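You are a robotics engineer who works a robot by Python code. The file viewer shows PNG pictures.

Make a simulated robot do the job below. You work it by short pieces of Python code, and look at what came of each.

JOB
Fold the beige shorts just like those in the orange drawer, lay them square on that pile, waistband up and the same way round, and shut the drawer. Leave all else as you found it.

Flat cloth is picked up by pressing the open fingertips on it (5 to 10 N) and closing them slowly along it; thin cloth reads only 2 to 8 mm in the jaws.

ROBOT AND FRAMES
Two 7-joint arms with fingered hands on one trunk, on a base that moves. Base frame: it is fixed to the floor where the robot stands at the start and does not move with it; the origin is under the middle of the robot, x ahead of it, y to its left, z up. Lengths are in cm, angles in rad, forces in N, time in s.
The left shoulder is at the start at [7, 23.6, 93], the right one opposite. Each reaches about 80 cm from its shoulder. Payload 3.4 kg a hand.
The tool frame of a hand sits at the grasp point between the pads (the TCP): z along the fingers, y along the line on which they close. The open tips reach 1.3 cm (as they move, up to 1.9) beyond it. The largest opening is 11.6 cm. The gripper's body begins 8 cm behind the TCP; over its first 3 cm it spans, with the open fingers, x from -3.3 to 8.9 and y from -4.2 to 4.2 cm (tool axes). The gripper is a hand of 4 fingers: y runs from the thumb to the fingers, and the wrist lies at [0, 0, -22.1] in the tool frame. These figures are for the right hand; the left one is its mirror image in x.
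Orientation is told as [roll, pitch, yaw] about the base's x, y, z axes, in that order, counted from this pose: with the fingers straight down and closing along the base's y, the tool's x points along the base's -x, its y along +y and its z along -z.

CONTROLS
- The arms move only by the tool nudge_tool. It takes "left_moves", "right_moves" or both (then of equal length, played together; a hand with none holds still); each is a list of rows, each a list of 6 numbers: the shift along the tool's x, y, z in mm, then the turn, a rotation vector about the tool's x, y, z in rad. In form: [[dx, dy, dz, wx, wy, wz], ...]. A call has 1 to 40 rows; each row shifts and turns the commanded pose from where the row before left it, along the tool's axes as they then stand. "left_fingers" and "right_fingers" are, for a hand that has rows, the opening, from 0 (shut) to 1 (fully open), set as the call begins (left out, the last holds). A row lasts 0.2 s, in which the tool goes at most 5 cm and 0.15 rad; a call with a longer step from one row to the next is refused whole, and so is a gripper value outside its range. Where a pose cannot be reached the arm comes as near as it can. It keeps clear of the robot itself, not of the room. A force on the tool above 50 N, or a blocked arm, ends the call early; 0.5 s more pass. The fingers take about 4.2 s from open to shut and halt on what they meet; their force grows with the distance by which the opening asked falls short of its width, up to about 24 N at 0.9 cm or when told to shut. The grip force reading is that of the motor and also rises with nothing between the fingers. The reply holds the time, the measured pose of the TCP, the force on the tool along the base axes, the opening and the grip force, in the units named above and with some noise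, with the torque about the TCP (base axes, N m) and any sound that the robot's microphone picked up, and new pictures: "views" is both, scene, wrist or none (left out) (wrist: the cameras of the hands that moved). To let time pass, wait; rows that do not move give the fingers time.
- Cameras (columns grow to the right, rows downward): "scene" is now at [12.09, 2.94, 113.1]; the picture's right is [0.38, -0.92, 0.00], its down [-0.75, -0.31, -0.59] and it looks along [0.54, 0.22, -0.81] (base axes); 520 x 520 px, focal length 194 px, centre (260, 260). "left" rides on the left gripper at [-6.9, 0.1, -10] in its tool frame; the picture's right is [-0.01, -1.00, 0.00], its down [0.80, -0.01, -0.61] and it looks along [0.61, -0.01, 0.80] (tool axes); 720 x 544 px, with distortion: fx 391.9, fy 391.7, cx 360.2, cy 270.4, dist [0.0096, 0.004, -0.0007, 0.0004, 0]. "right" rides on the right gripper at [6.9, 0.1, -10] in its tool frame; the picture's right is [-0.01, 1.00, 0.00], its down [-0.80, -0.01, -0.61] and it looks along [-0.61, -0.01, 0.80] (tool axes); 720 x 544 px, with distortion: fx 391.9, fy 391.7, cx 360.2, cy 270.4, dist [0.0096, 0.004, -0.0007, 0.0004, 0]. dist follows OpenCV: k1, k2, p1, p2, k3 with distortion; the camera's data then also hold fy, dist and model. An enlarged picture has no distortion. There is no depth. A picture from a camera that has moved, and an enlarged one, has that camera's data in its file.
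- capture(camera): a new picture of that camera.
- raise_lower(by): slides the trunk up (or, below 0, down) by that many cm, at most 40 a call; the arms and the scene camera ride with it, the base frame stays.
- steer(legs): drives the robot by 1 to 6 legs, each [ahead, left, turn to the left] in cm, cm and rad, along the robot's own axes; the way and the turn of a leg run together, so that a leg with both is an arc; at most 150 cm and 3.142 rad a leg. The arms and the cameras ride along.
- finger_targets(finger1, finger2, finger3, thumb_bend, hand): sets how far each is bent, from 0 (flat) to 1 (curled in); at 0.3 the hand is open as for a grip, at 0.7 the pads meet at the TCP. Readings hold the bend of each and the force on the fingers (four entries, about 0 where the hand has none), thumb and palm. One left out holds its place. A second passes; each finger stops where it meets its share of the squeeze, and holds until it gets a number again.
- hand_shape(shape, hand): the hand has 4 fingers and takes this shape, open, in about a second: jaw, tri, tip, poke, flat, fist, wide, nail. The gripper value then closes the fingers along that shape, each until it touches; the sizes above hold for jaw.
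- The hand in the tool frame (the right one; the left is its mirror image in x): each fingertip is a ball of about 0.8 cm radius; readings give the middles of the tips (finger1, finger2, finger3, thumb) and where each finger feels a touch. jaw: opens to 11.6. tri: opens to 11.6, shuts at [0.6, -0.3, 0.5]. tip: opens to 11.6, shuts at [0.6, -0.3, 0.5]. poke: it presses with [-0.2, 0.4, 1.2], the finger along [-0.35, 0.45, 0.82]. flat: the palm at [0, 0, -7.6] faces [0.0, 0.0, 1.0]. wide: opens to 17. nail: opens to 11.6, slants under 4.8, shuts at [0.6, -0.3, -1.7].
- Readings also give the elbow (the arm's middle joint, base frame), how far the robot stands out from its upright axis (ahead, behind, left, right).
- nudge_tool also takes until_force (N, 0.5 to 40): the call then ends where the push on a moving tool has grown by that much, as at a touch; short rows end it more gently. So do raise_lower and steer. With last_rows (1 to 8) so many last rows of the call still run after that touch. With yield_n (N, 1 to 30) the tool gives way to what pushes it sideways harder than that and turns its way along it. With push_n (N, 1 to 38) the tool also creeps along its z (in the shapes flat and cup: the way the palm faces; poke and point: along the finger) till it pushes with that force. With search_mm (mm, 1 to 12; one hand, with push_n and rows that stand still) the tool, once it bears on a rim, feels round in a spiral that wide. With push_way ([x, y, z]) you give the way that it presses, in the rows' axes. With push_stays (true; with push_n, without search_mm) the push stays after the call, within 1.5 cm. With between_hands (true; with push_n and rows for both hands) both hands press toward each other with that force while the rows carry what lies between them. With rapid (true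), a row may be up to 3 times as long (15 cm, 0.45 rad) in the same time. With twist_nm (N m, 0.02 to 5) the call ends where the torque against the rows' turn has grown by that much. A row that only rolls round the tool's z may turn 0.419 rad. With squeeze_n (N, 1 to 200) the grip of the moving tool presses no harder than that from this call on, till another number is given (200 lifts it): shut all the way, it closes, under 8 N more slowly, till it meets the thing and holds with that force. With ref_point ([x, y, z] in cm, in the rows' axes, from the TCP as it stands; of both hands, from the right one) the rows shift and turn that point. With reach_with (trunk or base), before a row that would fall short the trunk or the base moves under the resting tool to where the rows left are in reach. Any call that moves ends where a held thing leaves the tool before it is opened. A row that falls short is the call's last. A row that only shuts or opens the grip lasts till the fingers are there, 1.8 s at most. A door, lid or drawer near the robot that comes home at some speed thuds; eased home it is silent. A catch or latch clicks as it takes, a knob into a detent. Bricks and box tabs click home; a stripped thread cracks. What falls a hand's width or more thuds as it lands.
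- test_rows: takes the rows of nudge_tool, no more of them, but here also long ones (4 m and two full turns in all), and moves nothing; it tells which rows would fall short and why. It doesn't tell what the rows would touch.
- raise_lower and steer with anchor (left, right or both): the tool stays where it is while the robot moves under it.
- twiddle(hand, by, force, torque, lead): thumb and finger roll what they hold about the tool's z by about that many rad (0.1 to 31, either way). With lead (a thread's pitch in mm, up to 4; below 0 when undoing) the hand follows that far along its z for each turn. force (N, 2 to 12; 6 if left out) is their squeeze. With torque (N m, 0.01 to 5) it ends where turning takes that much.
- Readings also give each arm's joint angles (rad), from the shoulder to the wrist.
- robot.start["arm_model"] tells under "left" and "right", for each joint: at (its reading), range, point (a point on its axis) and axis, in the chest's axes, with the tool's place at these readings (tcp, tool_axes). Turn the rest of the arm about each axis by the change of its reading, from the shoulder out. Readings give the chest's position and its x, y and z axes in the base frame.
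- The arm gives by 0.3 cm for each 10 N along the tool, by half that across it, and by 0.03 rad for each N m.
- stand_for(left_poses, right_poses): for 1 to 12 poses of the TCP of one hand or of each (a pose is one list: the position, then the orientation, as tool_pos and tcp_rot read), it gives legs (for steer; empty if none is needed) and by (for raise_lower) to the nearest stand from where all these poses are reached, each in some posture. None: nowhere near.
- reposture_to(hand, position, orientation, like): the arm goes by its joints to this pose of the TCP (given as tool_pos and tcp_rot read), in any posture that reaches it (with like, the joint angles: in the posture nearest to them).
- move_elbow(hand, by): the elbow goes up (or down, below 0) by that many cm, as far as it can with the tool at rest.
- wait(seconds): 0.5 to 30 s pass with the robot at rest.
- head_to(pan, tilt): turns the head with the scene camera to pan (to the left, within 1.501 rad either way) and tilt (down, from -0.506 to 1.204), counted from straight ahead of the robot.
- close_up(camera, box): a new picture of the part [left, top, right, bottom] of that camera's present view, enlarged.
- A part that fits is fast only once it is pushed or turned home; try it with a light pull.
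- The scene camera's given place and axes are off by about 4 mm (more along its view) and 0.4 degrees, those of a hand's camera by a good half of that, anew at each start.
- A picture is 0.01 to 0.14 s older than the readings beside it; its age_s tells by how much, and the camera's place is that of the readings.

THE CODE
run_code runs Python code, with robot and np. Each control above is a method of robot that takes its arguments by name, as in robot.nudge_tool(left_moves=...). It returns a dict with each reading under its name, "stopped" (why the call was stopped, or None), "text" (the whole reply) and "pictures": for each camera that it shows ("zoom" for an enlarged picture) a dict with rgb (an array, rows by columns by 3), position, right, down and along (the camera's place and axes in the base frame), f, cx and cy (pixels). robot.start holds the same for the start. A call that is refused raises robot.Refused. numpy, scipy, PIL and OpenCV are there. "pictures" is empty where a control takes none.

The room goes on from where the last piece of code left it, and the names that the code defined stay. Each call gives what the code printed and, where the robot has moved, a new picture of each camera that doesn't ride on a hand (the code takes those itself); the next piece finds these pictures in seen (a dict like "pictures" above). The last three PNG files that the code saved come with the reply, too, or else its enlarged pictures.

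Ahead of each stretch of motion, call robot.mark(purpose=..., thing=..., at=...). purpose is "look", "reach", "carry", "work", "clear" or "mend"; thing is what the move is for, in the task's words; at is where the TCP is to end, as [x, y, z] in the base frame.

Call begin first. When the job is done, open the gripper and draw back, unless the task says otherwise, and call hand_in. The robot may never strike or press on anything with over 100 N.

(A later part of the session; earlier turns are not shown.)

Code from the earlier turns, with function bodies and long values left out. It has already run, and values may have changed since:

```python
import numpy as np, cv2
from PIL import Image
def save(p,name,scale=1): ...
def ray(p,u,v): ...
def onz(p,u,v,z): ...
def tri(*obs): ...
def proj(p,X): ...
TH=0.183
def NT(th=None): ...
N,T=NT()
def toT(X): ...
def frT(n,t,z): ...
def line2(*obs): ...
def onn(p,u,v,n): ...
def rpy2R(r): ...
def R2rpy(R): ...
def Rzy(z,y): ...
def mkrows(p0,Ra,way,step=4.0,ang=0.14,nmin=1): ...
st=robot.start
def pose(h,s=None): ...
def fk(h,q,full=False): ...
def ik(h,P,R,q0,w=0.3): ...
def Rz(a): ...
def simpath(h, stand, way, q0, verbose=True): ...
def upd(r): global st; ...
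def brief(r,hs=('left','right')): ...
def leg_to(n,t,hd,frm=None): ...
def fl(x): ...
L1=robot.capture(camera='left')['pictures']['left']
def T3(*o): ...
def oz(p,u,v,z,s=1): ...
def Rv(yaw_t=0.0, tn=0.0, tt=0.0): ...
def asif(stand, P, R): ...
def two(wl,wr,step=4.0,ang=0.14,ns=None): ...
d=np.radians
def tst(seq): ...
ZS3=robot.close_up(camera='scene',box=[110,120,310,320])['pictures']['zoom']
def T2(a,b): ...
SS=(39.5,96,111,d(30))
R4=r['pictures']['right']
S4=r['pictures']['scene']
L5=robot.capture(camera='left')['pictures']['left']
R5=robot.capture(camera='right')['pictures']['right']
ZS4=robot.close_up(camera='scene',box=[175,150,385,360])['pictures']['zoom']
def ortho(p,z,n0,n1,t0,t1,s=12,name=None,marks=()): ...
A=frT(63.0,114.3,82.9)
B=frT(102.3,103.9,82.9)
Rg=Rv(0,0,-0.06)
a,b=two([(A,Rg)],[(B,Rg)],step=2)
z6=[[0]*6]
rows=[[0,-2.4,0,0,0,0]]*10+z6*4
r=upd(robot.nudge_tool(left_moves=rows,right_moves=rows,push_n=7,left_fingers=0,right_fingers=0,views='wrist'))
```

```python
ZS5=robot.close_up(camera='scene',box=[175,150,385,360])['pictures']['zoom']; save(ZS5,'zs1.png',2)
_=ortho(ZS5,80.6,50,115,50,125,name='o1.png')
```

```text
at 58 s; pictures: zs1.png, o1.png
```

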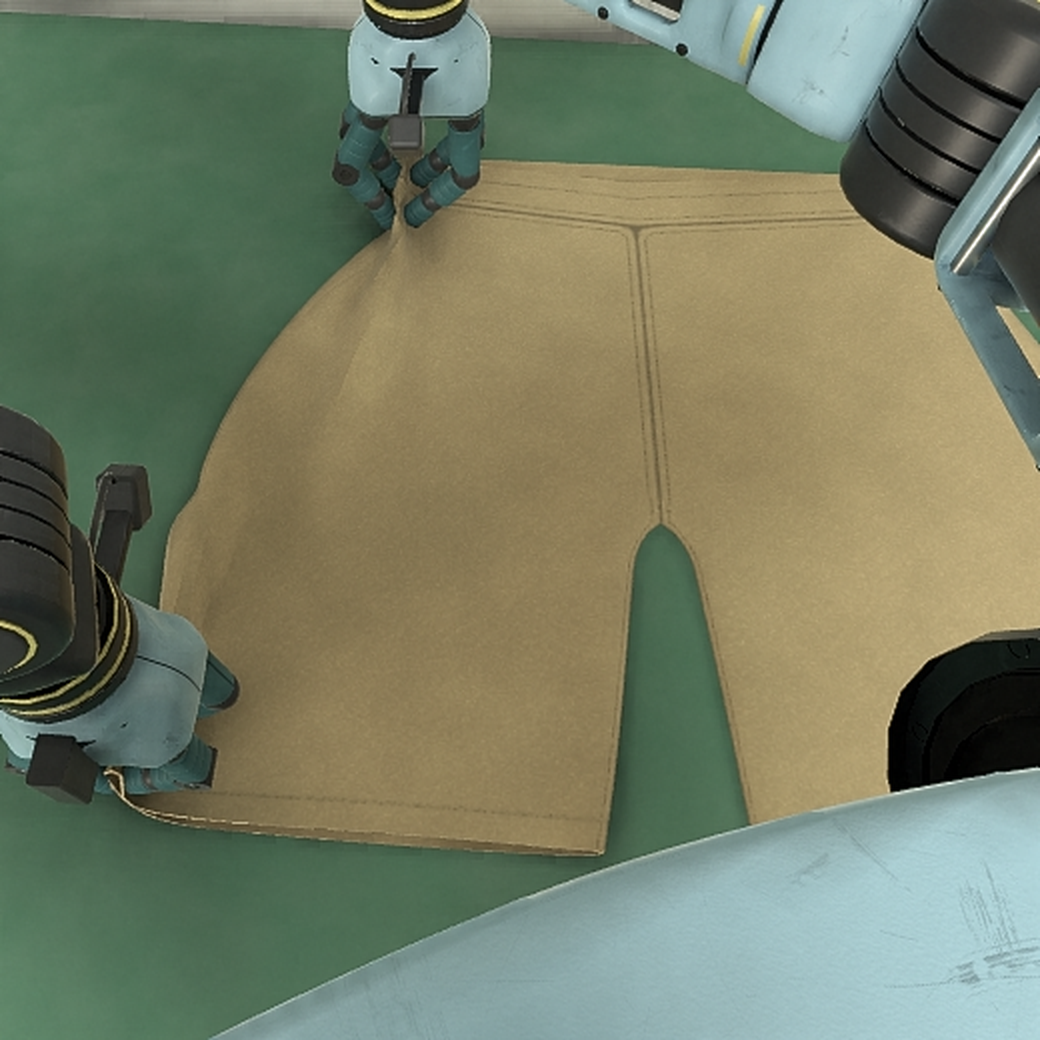

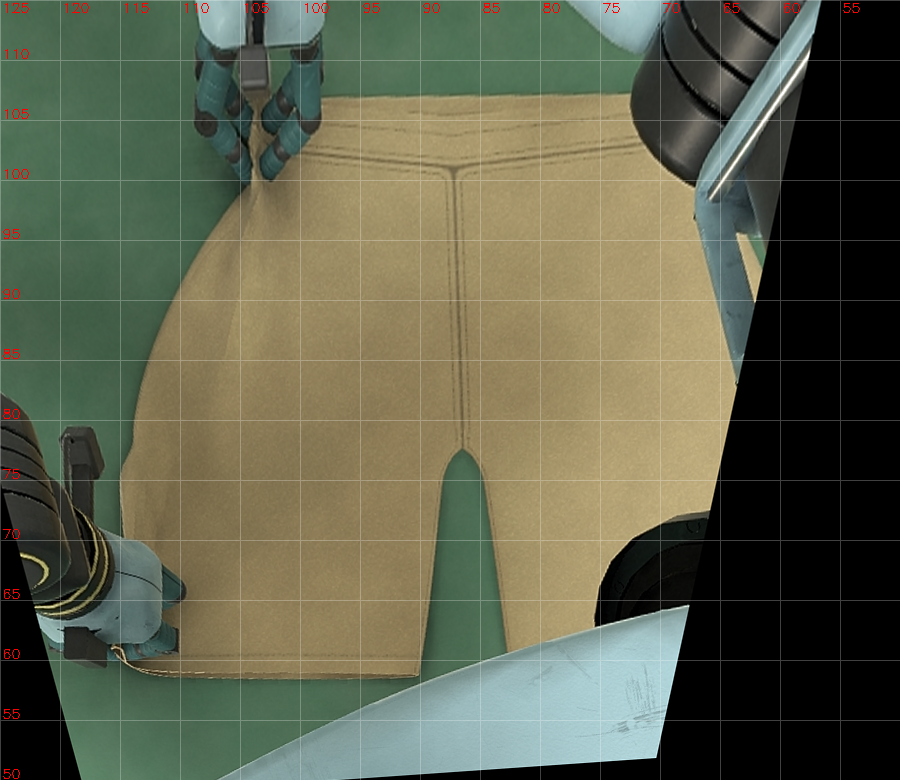

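```python
c=Image.fromarray(L1['rgb']).crop((400,170,600,470)).resize((800,1200),Image.LANCZOS);c.save('c1.png')
Cb=np.array([-23.87,30.08,0]);
for u,v in [(447,217),(530,215),(441,245),(441,262),(405,240)]:
    print((u,v),Rz(0.188).T@(onz(L1,u,v,24.7)-Cb))
def tst2(seq):
    wl=[asif(s,*l) for s,l,r_ in seq];wr=[asif(s,*r_) for s,l,r_ in seq]
    a,b=two(wl,wr,ns=[1]*len(wl));print(robot.test_rows(left_moves=a,right_moves=b)['text'].split('left fingertips')[0])
for E in [(39.5,57,111,d(30)),(37,58,111,d(25)),(36,58,111,d(20))]:
  for rl in (0,0.3,0.5):
    print(E,rl)
    tst2([(SS,(frT(63,105,98),Rv()),(frT(102.3,96,91.5),Rv())),
      (E,(frT(64,68,98),Rv()),(frT(102.8,77,91.5),Rv(0,0.1,0.3))),
      (E,(frT(64.5,59,82.5),Rv(0,0,rl)),(frT(103.2,71,82.5),Rv(0,0.15,0.6)))])
```

```text
(447, 217) [-7.2  10.13 24.7 ]
(530, 215) [ -6.58 -10.5   24.7 ]
(441, 245) [-15.66  10.5   24.7 ]
(441, 262) [-21.25   9.74  24.7 ]
(405, 240) [-14.12  20.12  24.7 ]
(39.5, 57, 111, np.float64(0.5235987755982988)) 0
every row is in reach

(39.5, 57, 111, np.float64(0.5235987755982988)) 0.3
left hand would fall short: row 3 (row 3: the arm would meet the robot's body; short by 4.8 cm and 0.087 rad; another posture of the arm reaches the last pose; with reach_with the robot looks for a place from which the rows are in reach)

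(39.5, 57, 111, np.float64(0.5235987755982988)) 0.5
left hand would fall short: row 3 (row 3: the arm would meet the robot's body; short by 7.4 cm and 0.209 rad; no clear posture reaches the last pose from here; it does with the base -7.1 cm ahead and -7.1 to the left; it does with the tool turned by [-0.262, -0.052, 0.0] rad about the base axes; with reach_with the robot looks for a place from which the rows are in reach)

(37, 58, 111, np.float64(0.4363323129985824)) 0
every row is in reach

(37, 58, 111, np.float64(0.4363323129985824)) 0.3
left hand would fall short: row 3 (row 3: the arm would meet the robot's body; short by 3.8 cm and 0.07 rad; another posture of the arm reaches the last pose; with reach_with the robot looks for a place from which the rows are in reach)

(37, 58, 111, np.float64(0.4363323129985824)) 0.5
left hand would fall short: row 3 (row 3: the arm would meet the robot's body; short by 6.7 cm and 0.192 rad; no clear posture reaches the last pose from here; it does with the base -7.1 cm ahead and -7.1 to the left; it does with the tool turned by [-0.244, -0.07, 0.0] rad about the base axes; with reach_with the robot looks for a place from which the rows are in reach)

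(36, 58, 111, np.float64(0.3490658503988659)) 0
right hand would fall short: row 2 (row 2: the arm is stretched; short by 3.2 cm and 0.035 rad; another posture of the arm reaches the last pose; with reach_with the robot looks for a place from which the rows are in reach)

(36, 58, 111, np.float64(0.3490658503988659)) 0.3
left hand would fall short: row 3 (row 3: the arm would meet the robot's body; short by 3.2 cm and 0.052 rad; another posture of the arm reaches the last pose; with reach_with the robot looks for a place from which the rows are in reach)
right hand would fall short: row 2 (row 2: the arm is stretched; short by 3.2 cm and 0.035 rad; another posture of the arm reaches the last pose; with reach_with the robot looks for a place from which the rows are in reach)

(36, 58, 111, np.float64(0.3490658503988659)) 0.5
left hand would fall short: row 3 (row 3: the arm would meet the robot's body; short by 5.7 cm and 0.157 rad; another posture of the arm reaches the last pose; with reach_with the robot looks for a place from which the rows are in reach)
right hand would fall short: row 2 (row 2: the arm is stretched; short by 3.2 cm and 0.035 rad; another posture of the arm reaches the last pose; with reach_with the robot looks for a place from which the rows are in reach)
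at 58 s; pictures: scene, c1.png
```

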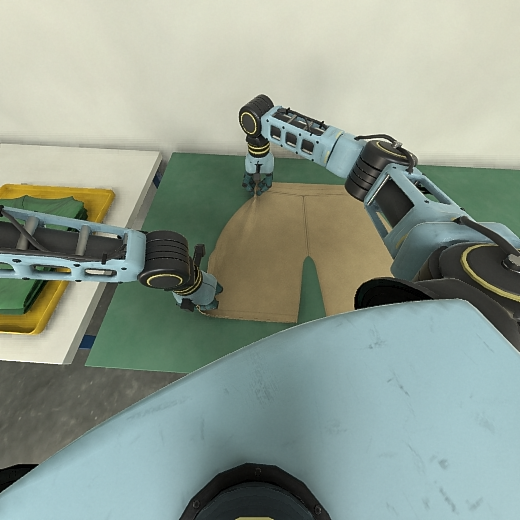

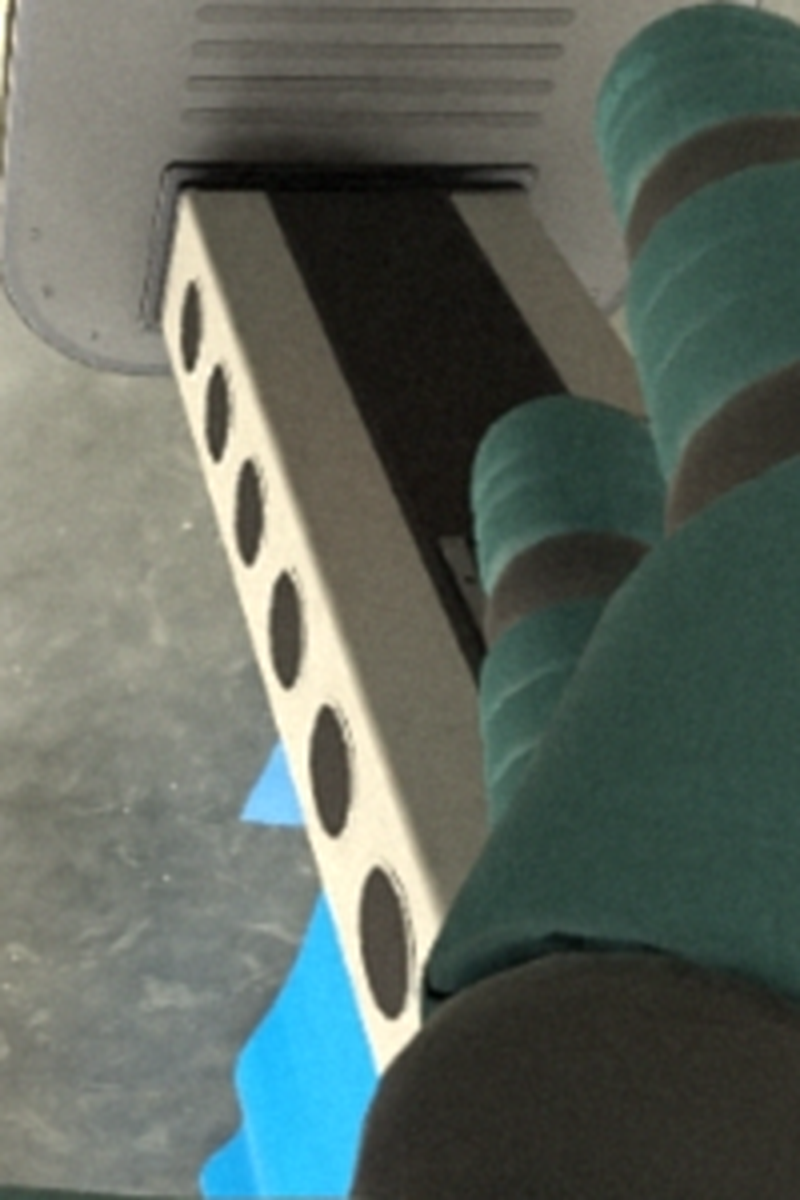

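```python
robot.mark(purpose='work',thing='beige shorts, fold left half over right',at=fl(frT(103.2,70,82.5)))
a,b=two([(frT(63.1,111.3,86),Rv()),(frT(63.8,105,96.5),Rv())],[(frT(102.2,100.3,85),Rv(0,0.05,0.05)),(frT(102.3,95,91),Rv(0,0.15,0.3))],step=1.6)
r=upd(robot.nudge_tool(left_moves=a,right_moves=b,views='wrist'));brief(r)
for h in ('left','right'): print(r[h+'_finger forces'],r[h+'_fingertips'])
save(r['pictures']['left'],'l1.png');save(r['pictures']['right'],'r1.png')
ZS=robot.close_up(camera='scene',box=[130,110,400,380])['pictures']['zoom']; save(ZS,'zs1.png',2)
```

```text
t 60.4 stopped None base [21.12, 101.17, 0.702] chest z 111.17
  left ntz [ 63.85 104.92  96.29] rot [-0.004, 0.003, 0.181] F [0.6, -0.1, -0.8] w 0.1 gf 24.1 q [ 2.2   0.16 -1.74  2.08  2.11 -1.24  2.83] elb [ 52.29 131.99 127.  ]
  right ntz [102.38  94.93  90.87] rot [0.302, -0.147, 0.157] F [-0.1, -0.6, -0.5] w 0.27 gf 23.8 q [ 1.14  1.12 -1.    1.68  1.44 -1.43 -0.56] elb [ 80.33  64.76 106.7 ]
[0.0, 0.0, 0.0, 0.0, 0.0, 0.0] [[-1.86, 1.25, 0.52], [1.94, 2.43, 0.24], [1.91, 0.91, -0.23], [-1.82, -0.3, 0.36]]
[0.0, 0.0, 0.1, 0.1, 0.0, 0.0] [[1.87, 2.42, 0.33], [-1.85, 2.3, 0.3], [-1.93, 0.66, -0.04], [1.86, 0.85, -0.02]]
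at 61 s; pictures: scene, l1.png, r1.png, zs1.png
```

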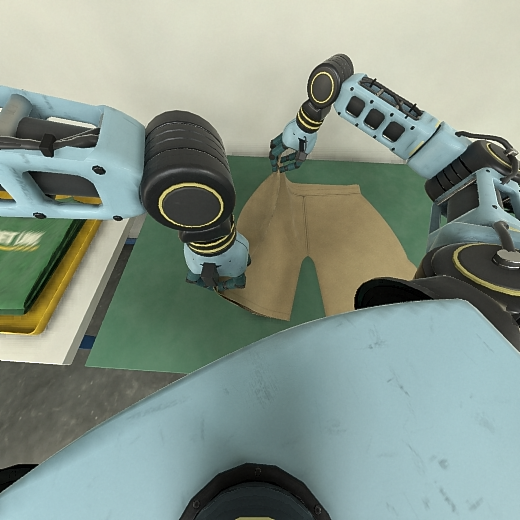

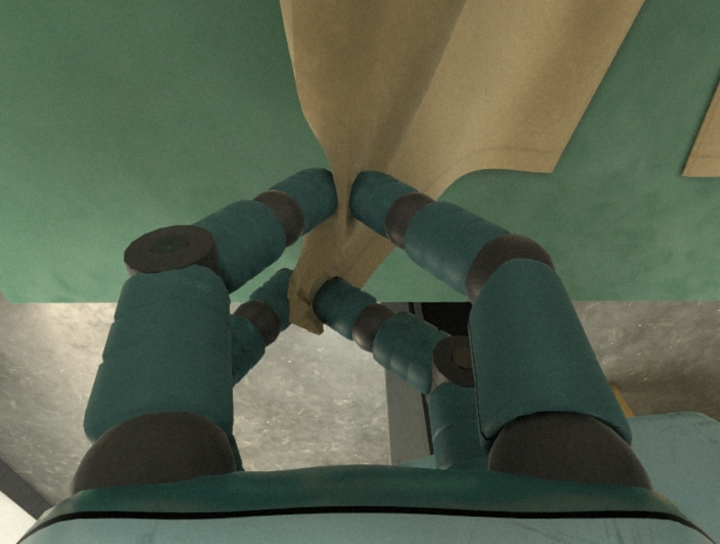

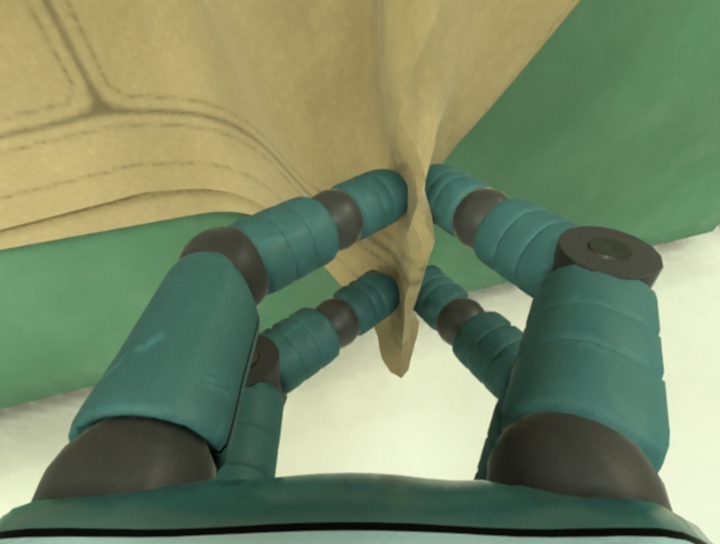

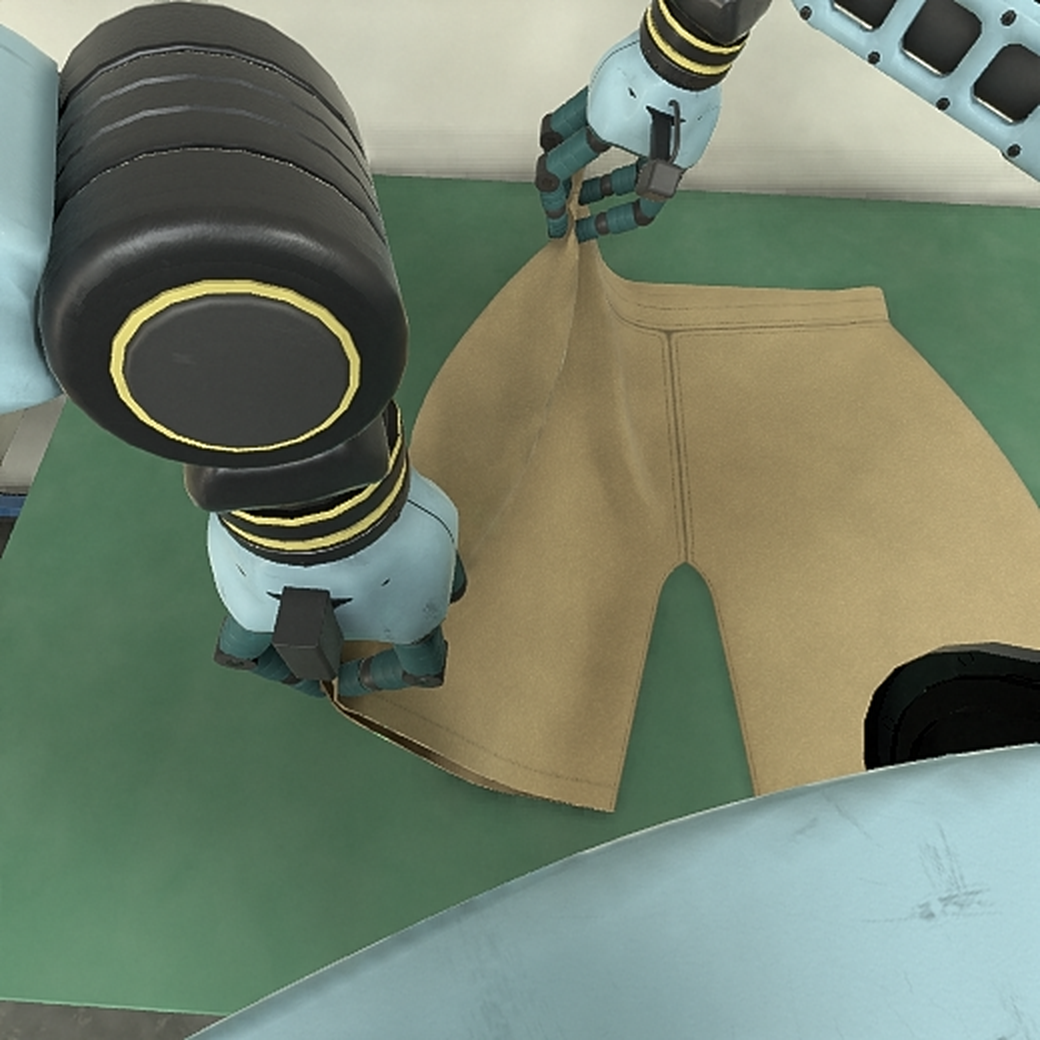

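```python
for nm,u,v in [('waistR',880,289),('bandR',888,321),('band mid',670,333),('crotch',686,561),('hemLin',614,811)]:
    print(nm,oz(ZS,u,v,80.6,2),oz(ZS,u,v,81.5,2))
L6=r['pictures']['left'];R6=r['pictures']['right']
print('hemLin',oz(L6,553,172,80.4),'hemRin',oz(L6,683,177,80.4),'band mid',oz(R6,100,108,80.6))
r=upd(robot.steer(legs=[leg_to(38,75,TH+d(28))],anchor='both'));brief(r)
ZS=robot.close_up(camera='scene',box=[60,100,380,420])['pictures']['zoom']; save(ZS,'zs1.png',2)
```

```text
waistR [107.66  67.34  80.6 ] [106.62  67.91  81.5 ]
bandR [103.64  67.26  80.6 ] [102.67  67.83  81.5 ]
band mid [100.83  86.91  80.6 ] [99.92 87.12 81.5 ]
crotch [77.74 86.47 80.6 ] [77.24 86.69 81.5 ]
hemLin [59.11 91.87 80.6 ] [58.95 91.99 81.5 ]
hemLin [59.57 91.45 80.4 ] hemRin [59.21 82.3  80.4 ] band mid [101.27  86.67  80.6 ]
t 66.1 stopped None base [23.68, 80.5, 0.675] chest z 111.14
  left ntz [ 63.81 104.99  96.32] rot [-0.004, 0.005, 0.18] F [0.6, -0.8, -0.4] w 0.1 gf 23.2 q [ 2.21  0.83 -1.98  2.18  1.97 -1.41  2.31] elb [ 39.61 123.35 122.4 ]
  right ntz [102.38  95.03  90.85] rot [0.304, -0.15, 0.155] F [0.1, -0.8, -1.2] w 0.27 gf 23.5 q [ 1.37  0.36 -1.14  1.01  1.23 -1.42 -0.5 ] elb [ 81.9   63.35 107.1 ]
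at 66 s; pictures: scene, zs1.png
```

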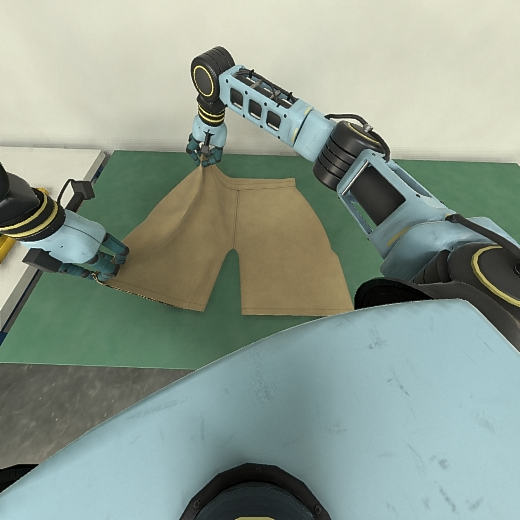

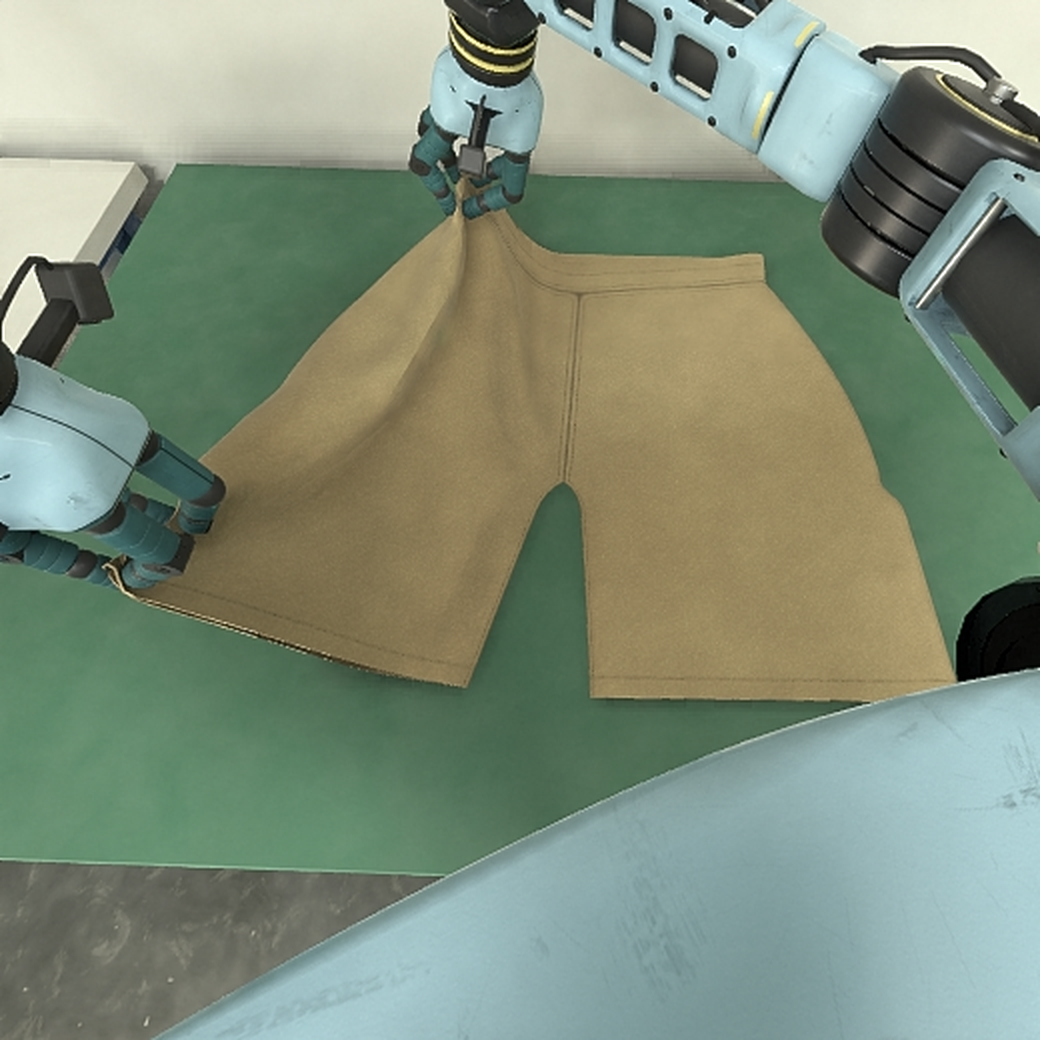

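```python
ZF=ZS
_=ortho(ZF,80.6,50,115,45,120,name='o1.png')
a,b=two([(frT(64.3,98,102.5),Rv(0,0,0.15))],[(frT(102.5,93,92.5),Rv(0,0.12,0.45))],step=1.8)
print(robot.test_rows(left_moves=a,right_moves=b)['text'][:60])
r=upd(robot.nudge_tool(left_moves=a,right_moves=b));brief(r)
r=upd(robot.steer(legs=[leg_to(38,57,st['robot x, y, heading'][2])]));brief(r)
ZS=robot.close_up(camera='scene',box=[60,80,380,400])['pictures']['zoom']; save(ZS,'zs1.png',2)
R6=robot.capture(camera='right')['pictures']['right'];L6=robot.capture(camera='left')['pictures']['left']
Image.fromarray(np.hstack([L6['rgb'],R6['rgb']])).save('lr.png')
```

```text
every row is in reach
left fingertips at the last pose, as n
t 68.5 stopped None base [23.68, 80.51, 0.675] chest z 111.14
  left ntz [ 64.3   97.99 102.47] rot [0.15, 0.004, 0.18] F [0.3, -0.2, -0.5] w 0.07 gf 24.0 q [ 2.32  0.52 -1.81  2.09  2.12 -1.53  2.53] elb [ 44.57 117.75 127.7 ]
  right ntz [102.54  93.01  92.52] rot [0.452, -0.117, 0.155] F [0.3, -0.5, -0.8] w 0.31 gf 24.3 q [ 1.3   0.51 -1.04  1.17  1.31 -1.37 -0.53] elb [ 82.32  59.11 105.9 ]
t 70.7 stopped None base [26.94, 63.1, 0.677] chest z 111.13
  left ntz [ 64.33  80.28 102.46] rot [0.15, 0.004, 0.18] F [0.6, -0.5, -0.6] w 0.07 gf 24.0 q [ 2.32  0.52 -1.81  2.09  2.12 -1.53  2.53] elb [ 44.65 100.04 127.7 ]
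  right ntz [102.57  75.24  92.5 ] rot [0.452, -0.115, 0.154] F [0.4, 0.1, -0.2] w 0.31 gf 23.7 q [ 1.3   0.51 -1.04  1.17  1.31 -1.37 -0.53] elb [ 82.29  41.31 105.9 ]
at 72 s; pictures: scene, o1.png, zs1.png, lr.png
```

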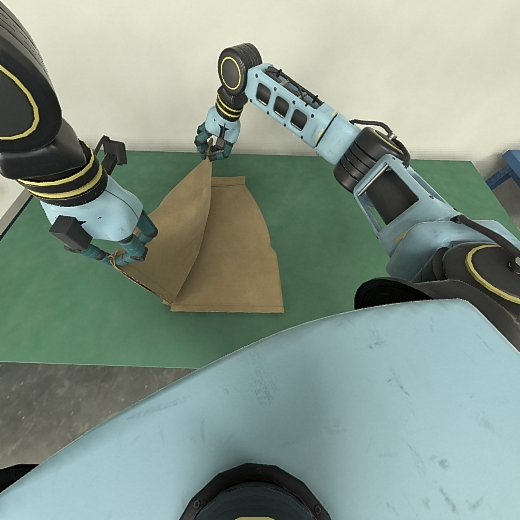

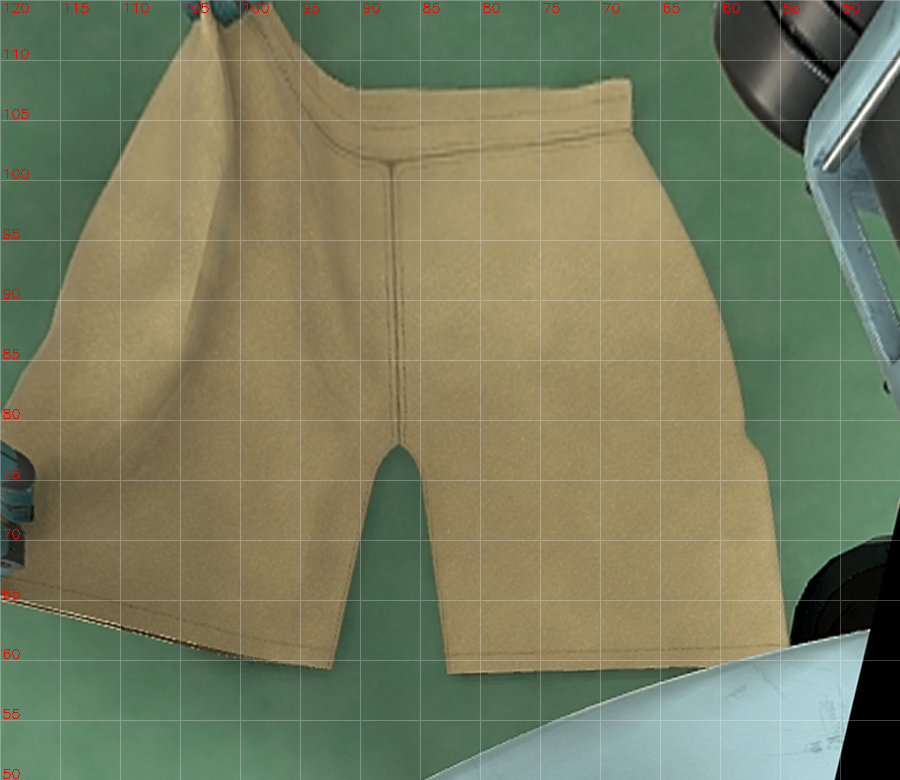

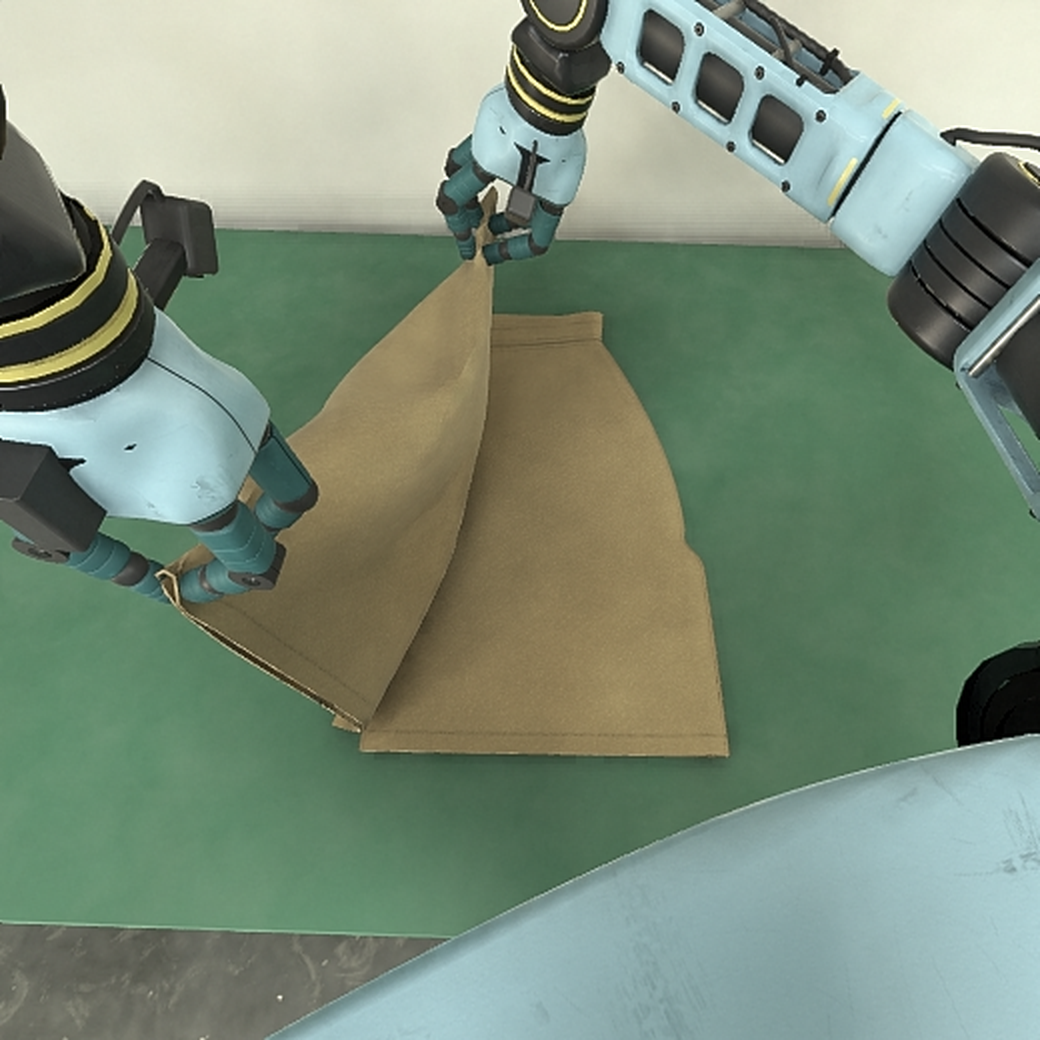

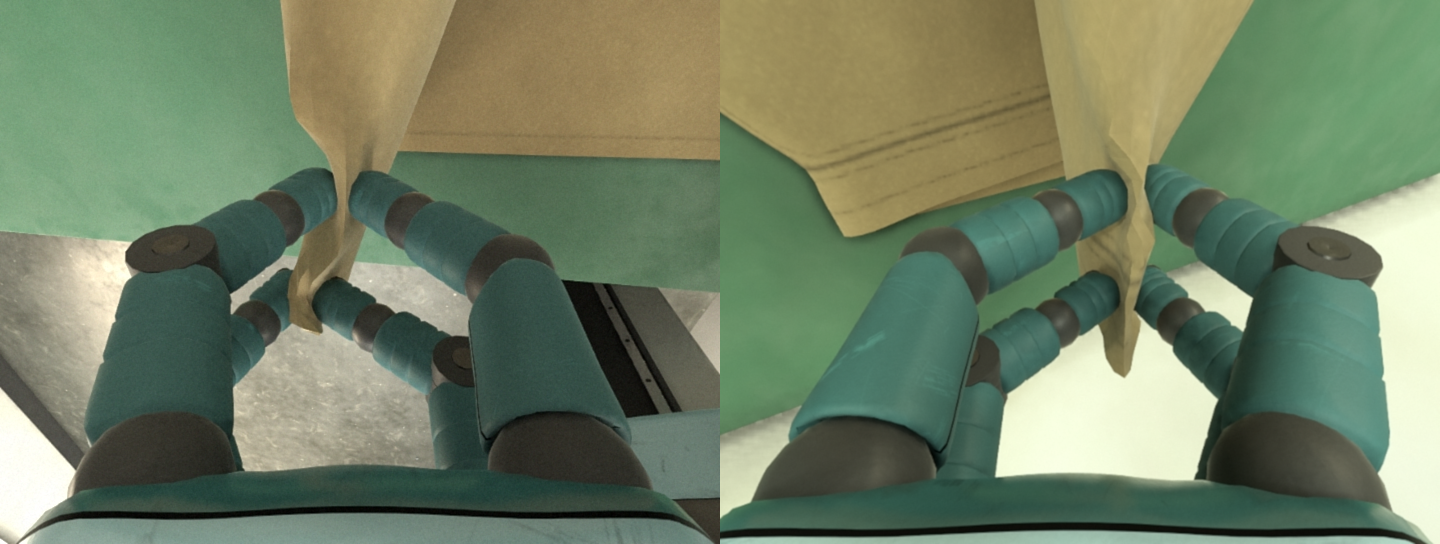

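```python
print('hemRout',oz(ZS,729,757,80.6,2),'hemRin',oz(ZS,360,751,80.6,2),'waistR',oz(ZS,601,314,81.5,2),'band',oz(ZS,602,341,81,2))
print('hand cam waistR',oz(R6,126,237,81.5),oz(R6,87,170,81.0))
for rl in (0.2,0.1,0):
    a,b=two([(frT(64.2,68,94.5),Rv(0,0,0.2)),(frT(64.2,59.5,85),Rv(0,0,rl))],[(frT(103,72,88.5),Rv(0,0.08,0.7)),(frT(103.4,69.5,84.5),Rv(0,0.03,0.9))],step=2.2)
    t_=robot.test_rows(left_moves=a,right_moves=b)['text'];print(rl,t_.split('left fingertips')[0])
    if t_.startswith('every'): break
if t_.startswith('every'):
    r=upd(robot.nudge_tool(left_moves=a,right_moves=b,views='wrist'));brief(r)
    L6=r['pictures']['left'];R6=r['pictures']['right']
    Image.fromarray(np.hstack([L6['rgb'],R6['rgb']])).save('lr.png')
    ZS=robot.close_up(camera='scene',box=[110,110,350,350])['pictures']['zoom']; save(ZS,'zs1.png',2)
```

```text
hemRout [59.68 54.24 80.6 ] hemRin [59.03 82.89 80.6 ] waistR [107.26  67.61  81.5 ] band [103.67  67.27  81.  ]
hand cam waistR [107.5  67.2  81.5] [103.89  66.95  81.  ]
0.2 left hand would fall short: row 13 (row 13: the arm would meet the robot's body; short by 1.5 cm and 0.0 rad; another posture of the arm reaches the last pose; with reach_with the robot looks for a place from which the rows are in reach)

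0.1 every row is in reach

t 74.9 stopped None base [26.94, 63.1, 0.677] chest z 111.21
  left ntz [64.3  59.42 84.99] rot [0.101, -0.005, 0.187] F [0.7, 0.8, 0.5] w 0.07 gf 24.0 q [ 2.11 -0.3  -1.93  1.85  1.98 -1.07  3.02] elb [ 57.85  82.35 123.3 ]
  right ntz [103.43  69.31  84.48] rot [0.902, -0.028, 0.168] F [-0.6, -0.3, -1.2] w 0.27 gf 23.7 q [ 0.84  0.74 -0.76  1.24  1.7  -1.02 -1.  ] elb [78.71 32.93 98.4 ]
at 75 s; pictures: scene, lr.png, zs1.png
```

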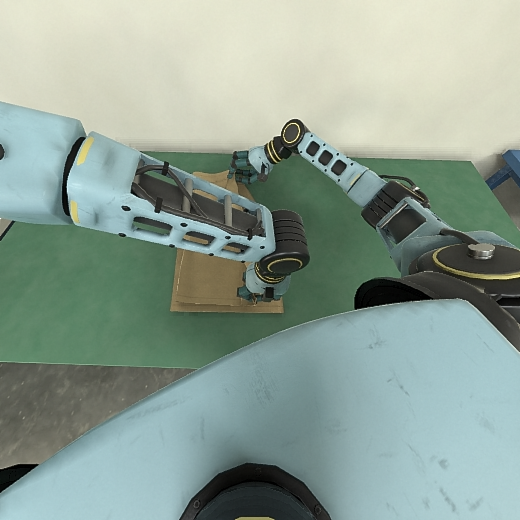

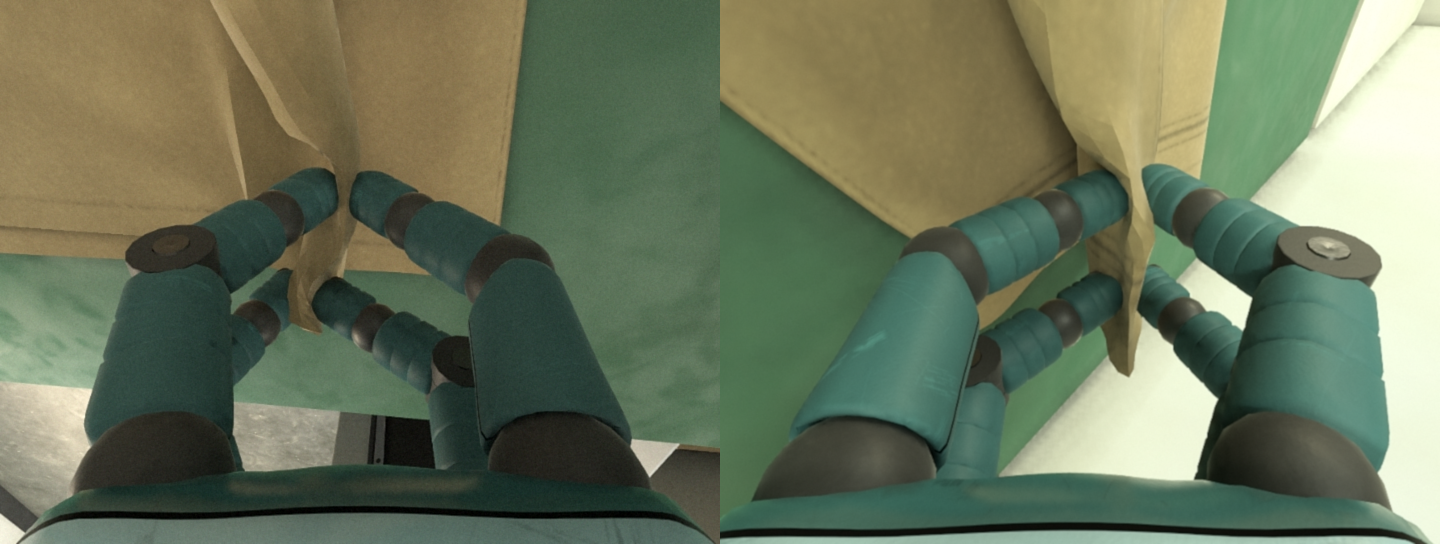

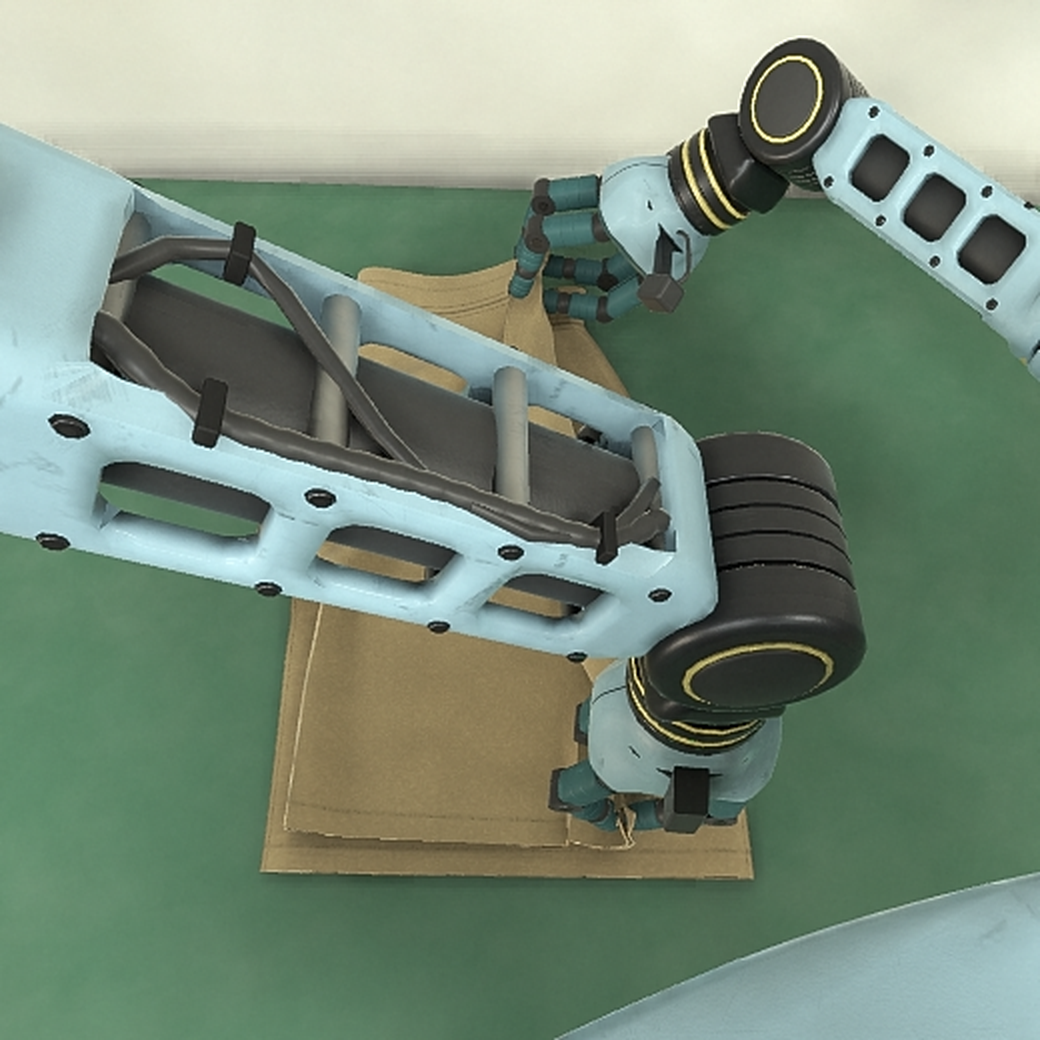

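```python
_=ortho(ZS,81,50,115,45,100,s=15,name='o1.png')
Z=robot.close_up(camera='scene',box=[165,245,295,325])['pictures']['zoom']; save(Z,'z1.png',2)
Z=robot.close_up(camera='scene',box=[180,130,290,210])['pictures']['zoom']; save(Z,'z2.png',2)
for n,t,rl,yw in [(62.7,56.5,0,0),(62.7,56.5,0,0.15),(62.7,56.5,-0.1,0.1),(63,57,0,0.1)]:
    a,b=two([(frT(n,t,83.5),Rv(yw,0,rl))],[(frT(103.6,68.5,83.8),Rv(0,0.03,0.9))],step=1)
    print(n,t,rl,yw,robot.test_rows(left_moves=a,right_moves=b)['text'].split('left fingertips')[0])
```

```text
62.7 56.5 0 0 left hand would fall short: row 2, 3, 4 (row 2: the arm would meet the robot's body; short by 0.4 cm and 0.017 rad; another posture of the arm reaches the last pose; with reach_with the robot looks for a place from which the rows are in reach)

62.7 56.5 0 0.15 left hand would fall short: row 1, 2, 3, 4 (row 1: the arm would meet the robot's body; short by 0.5 cm and 0.017 rad; another posture of the arm reaches the last pose; with reach_with the robot looks for a place from which the rows are in reach)

62.7 56.5 -0.1 0.1 left hand would fall short: row 2, 3, 4 (row 2: the arm would meet the robot's body; short by 0.6 cm and 0.035 rad; another posture of the arm reaches the last pose; with reach_with the robot looks for a place from which the rows are in reach)

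63 57 0 0.1 left hand would fall short: row 2, 3, 4 (row 2: the arm would meet the robot's body; short by 0.8 cm and 0.035 rad; another posture of the arm reaches the last pose; with reach_with the robot looks for a place from which the rows are in reach)
at 75 s; pictures: scene, o1.png, z1.png, z2.png
```

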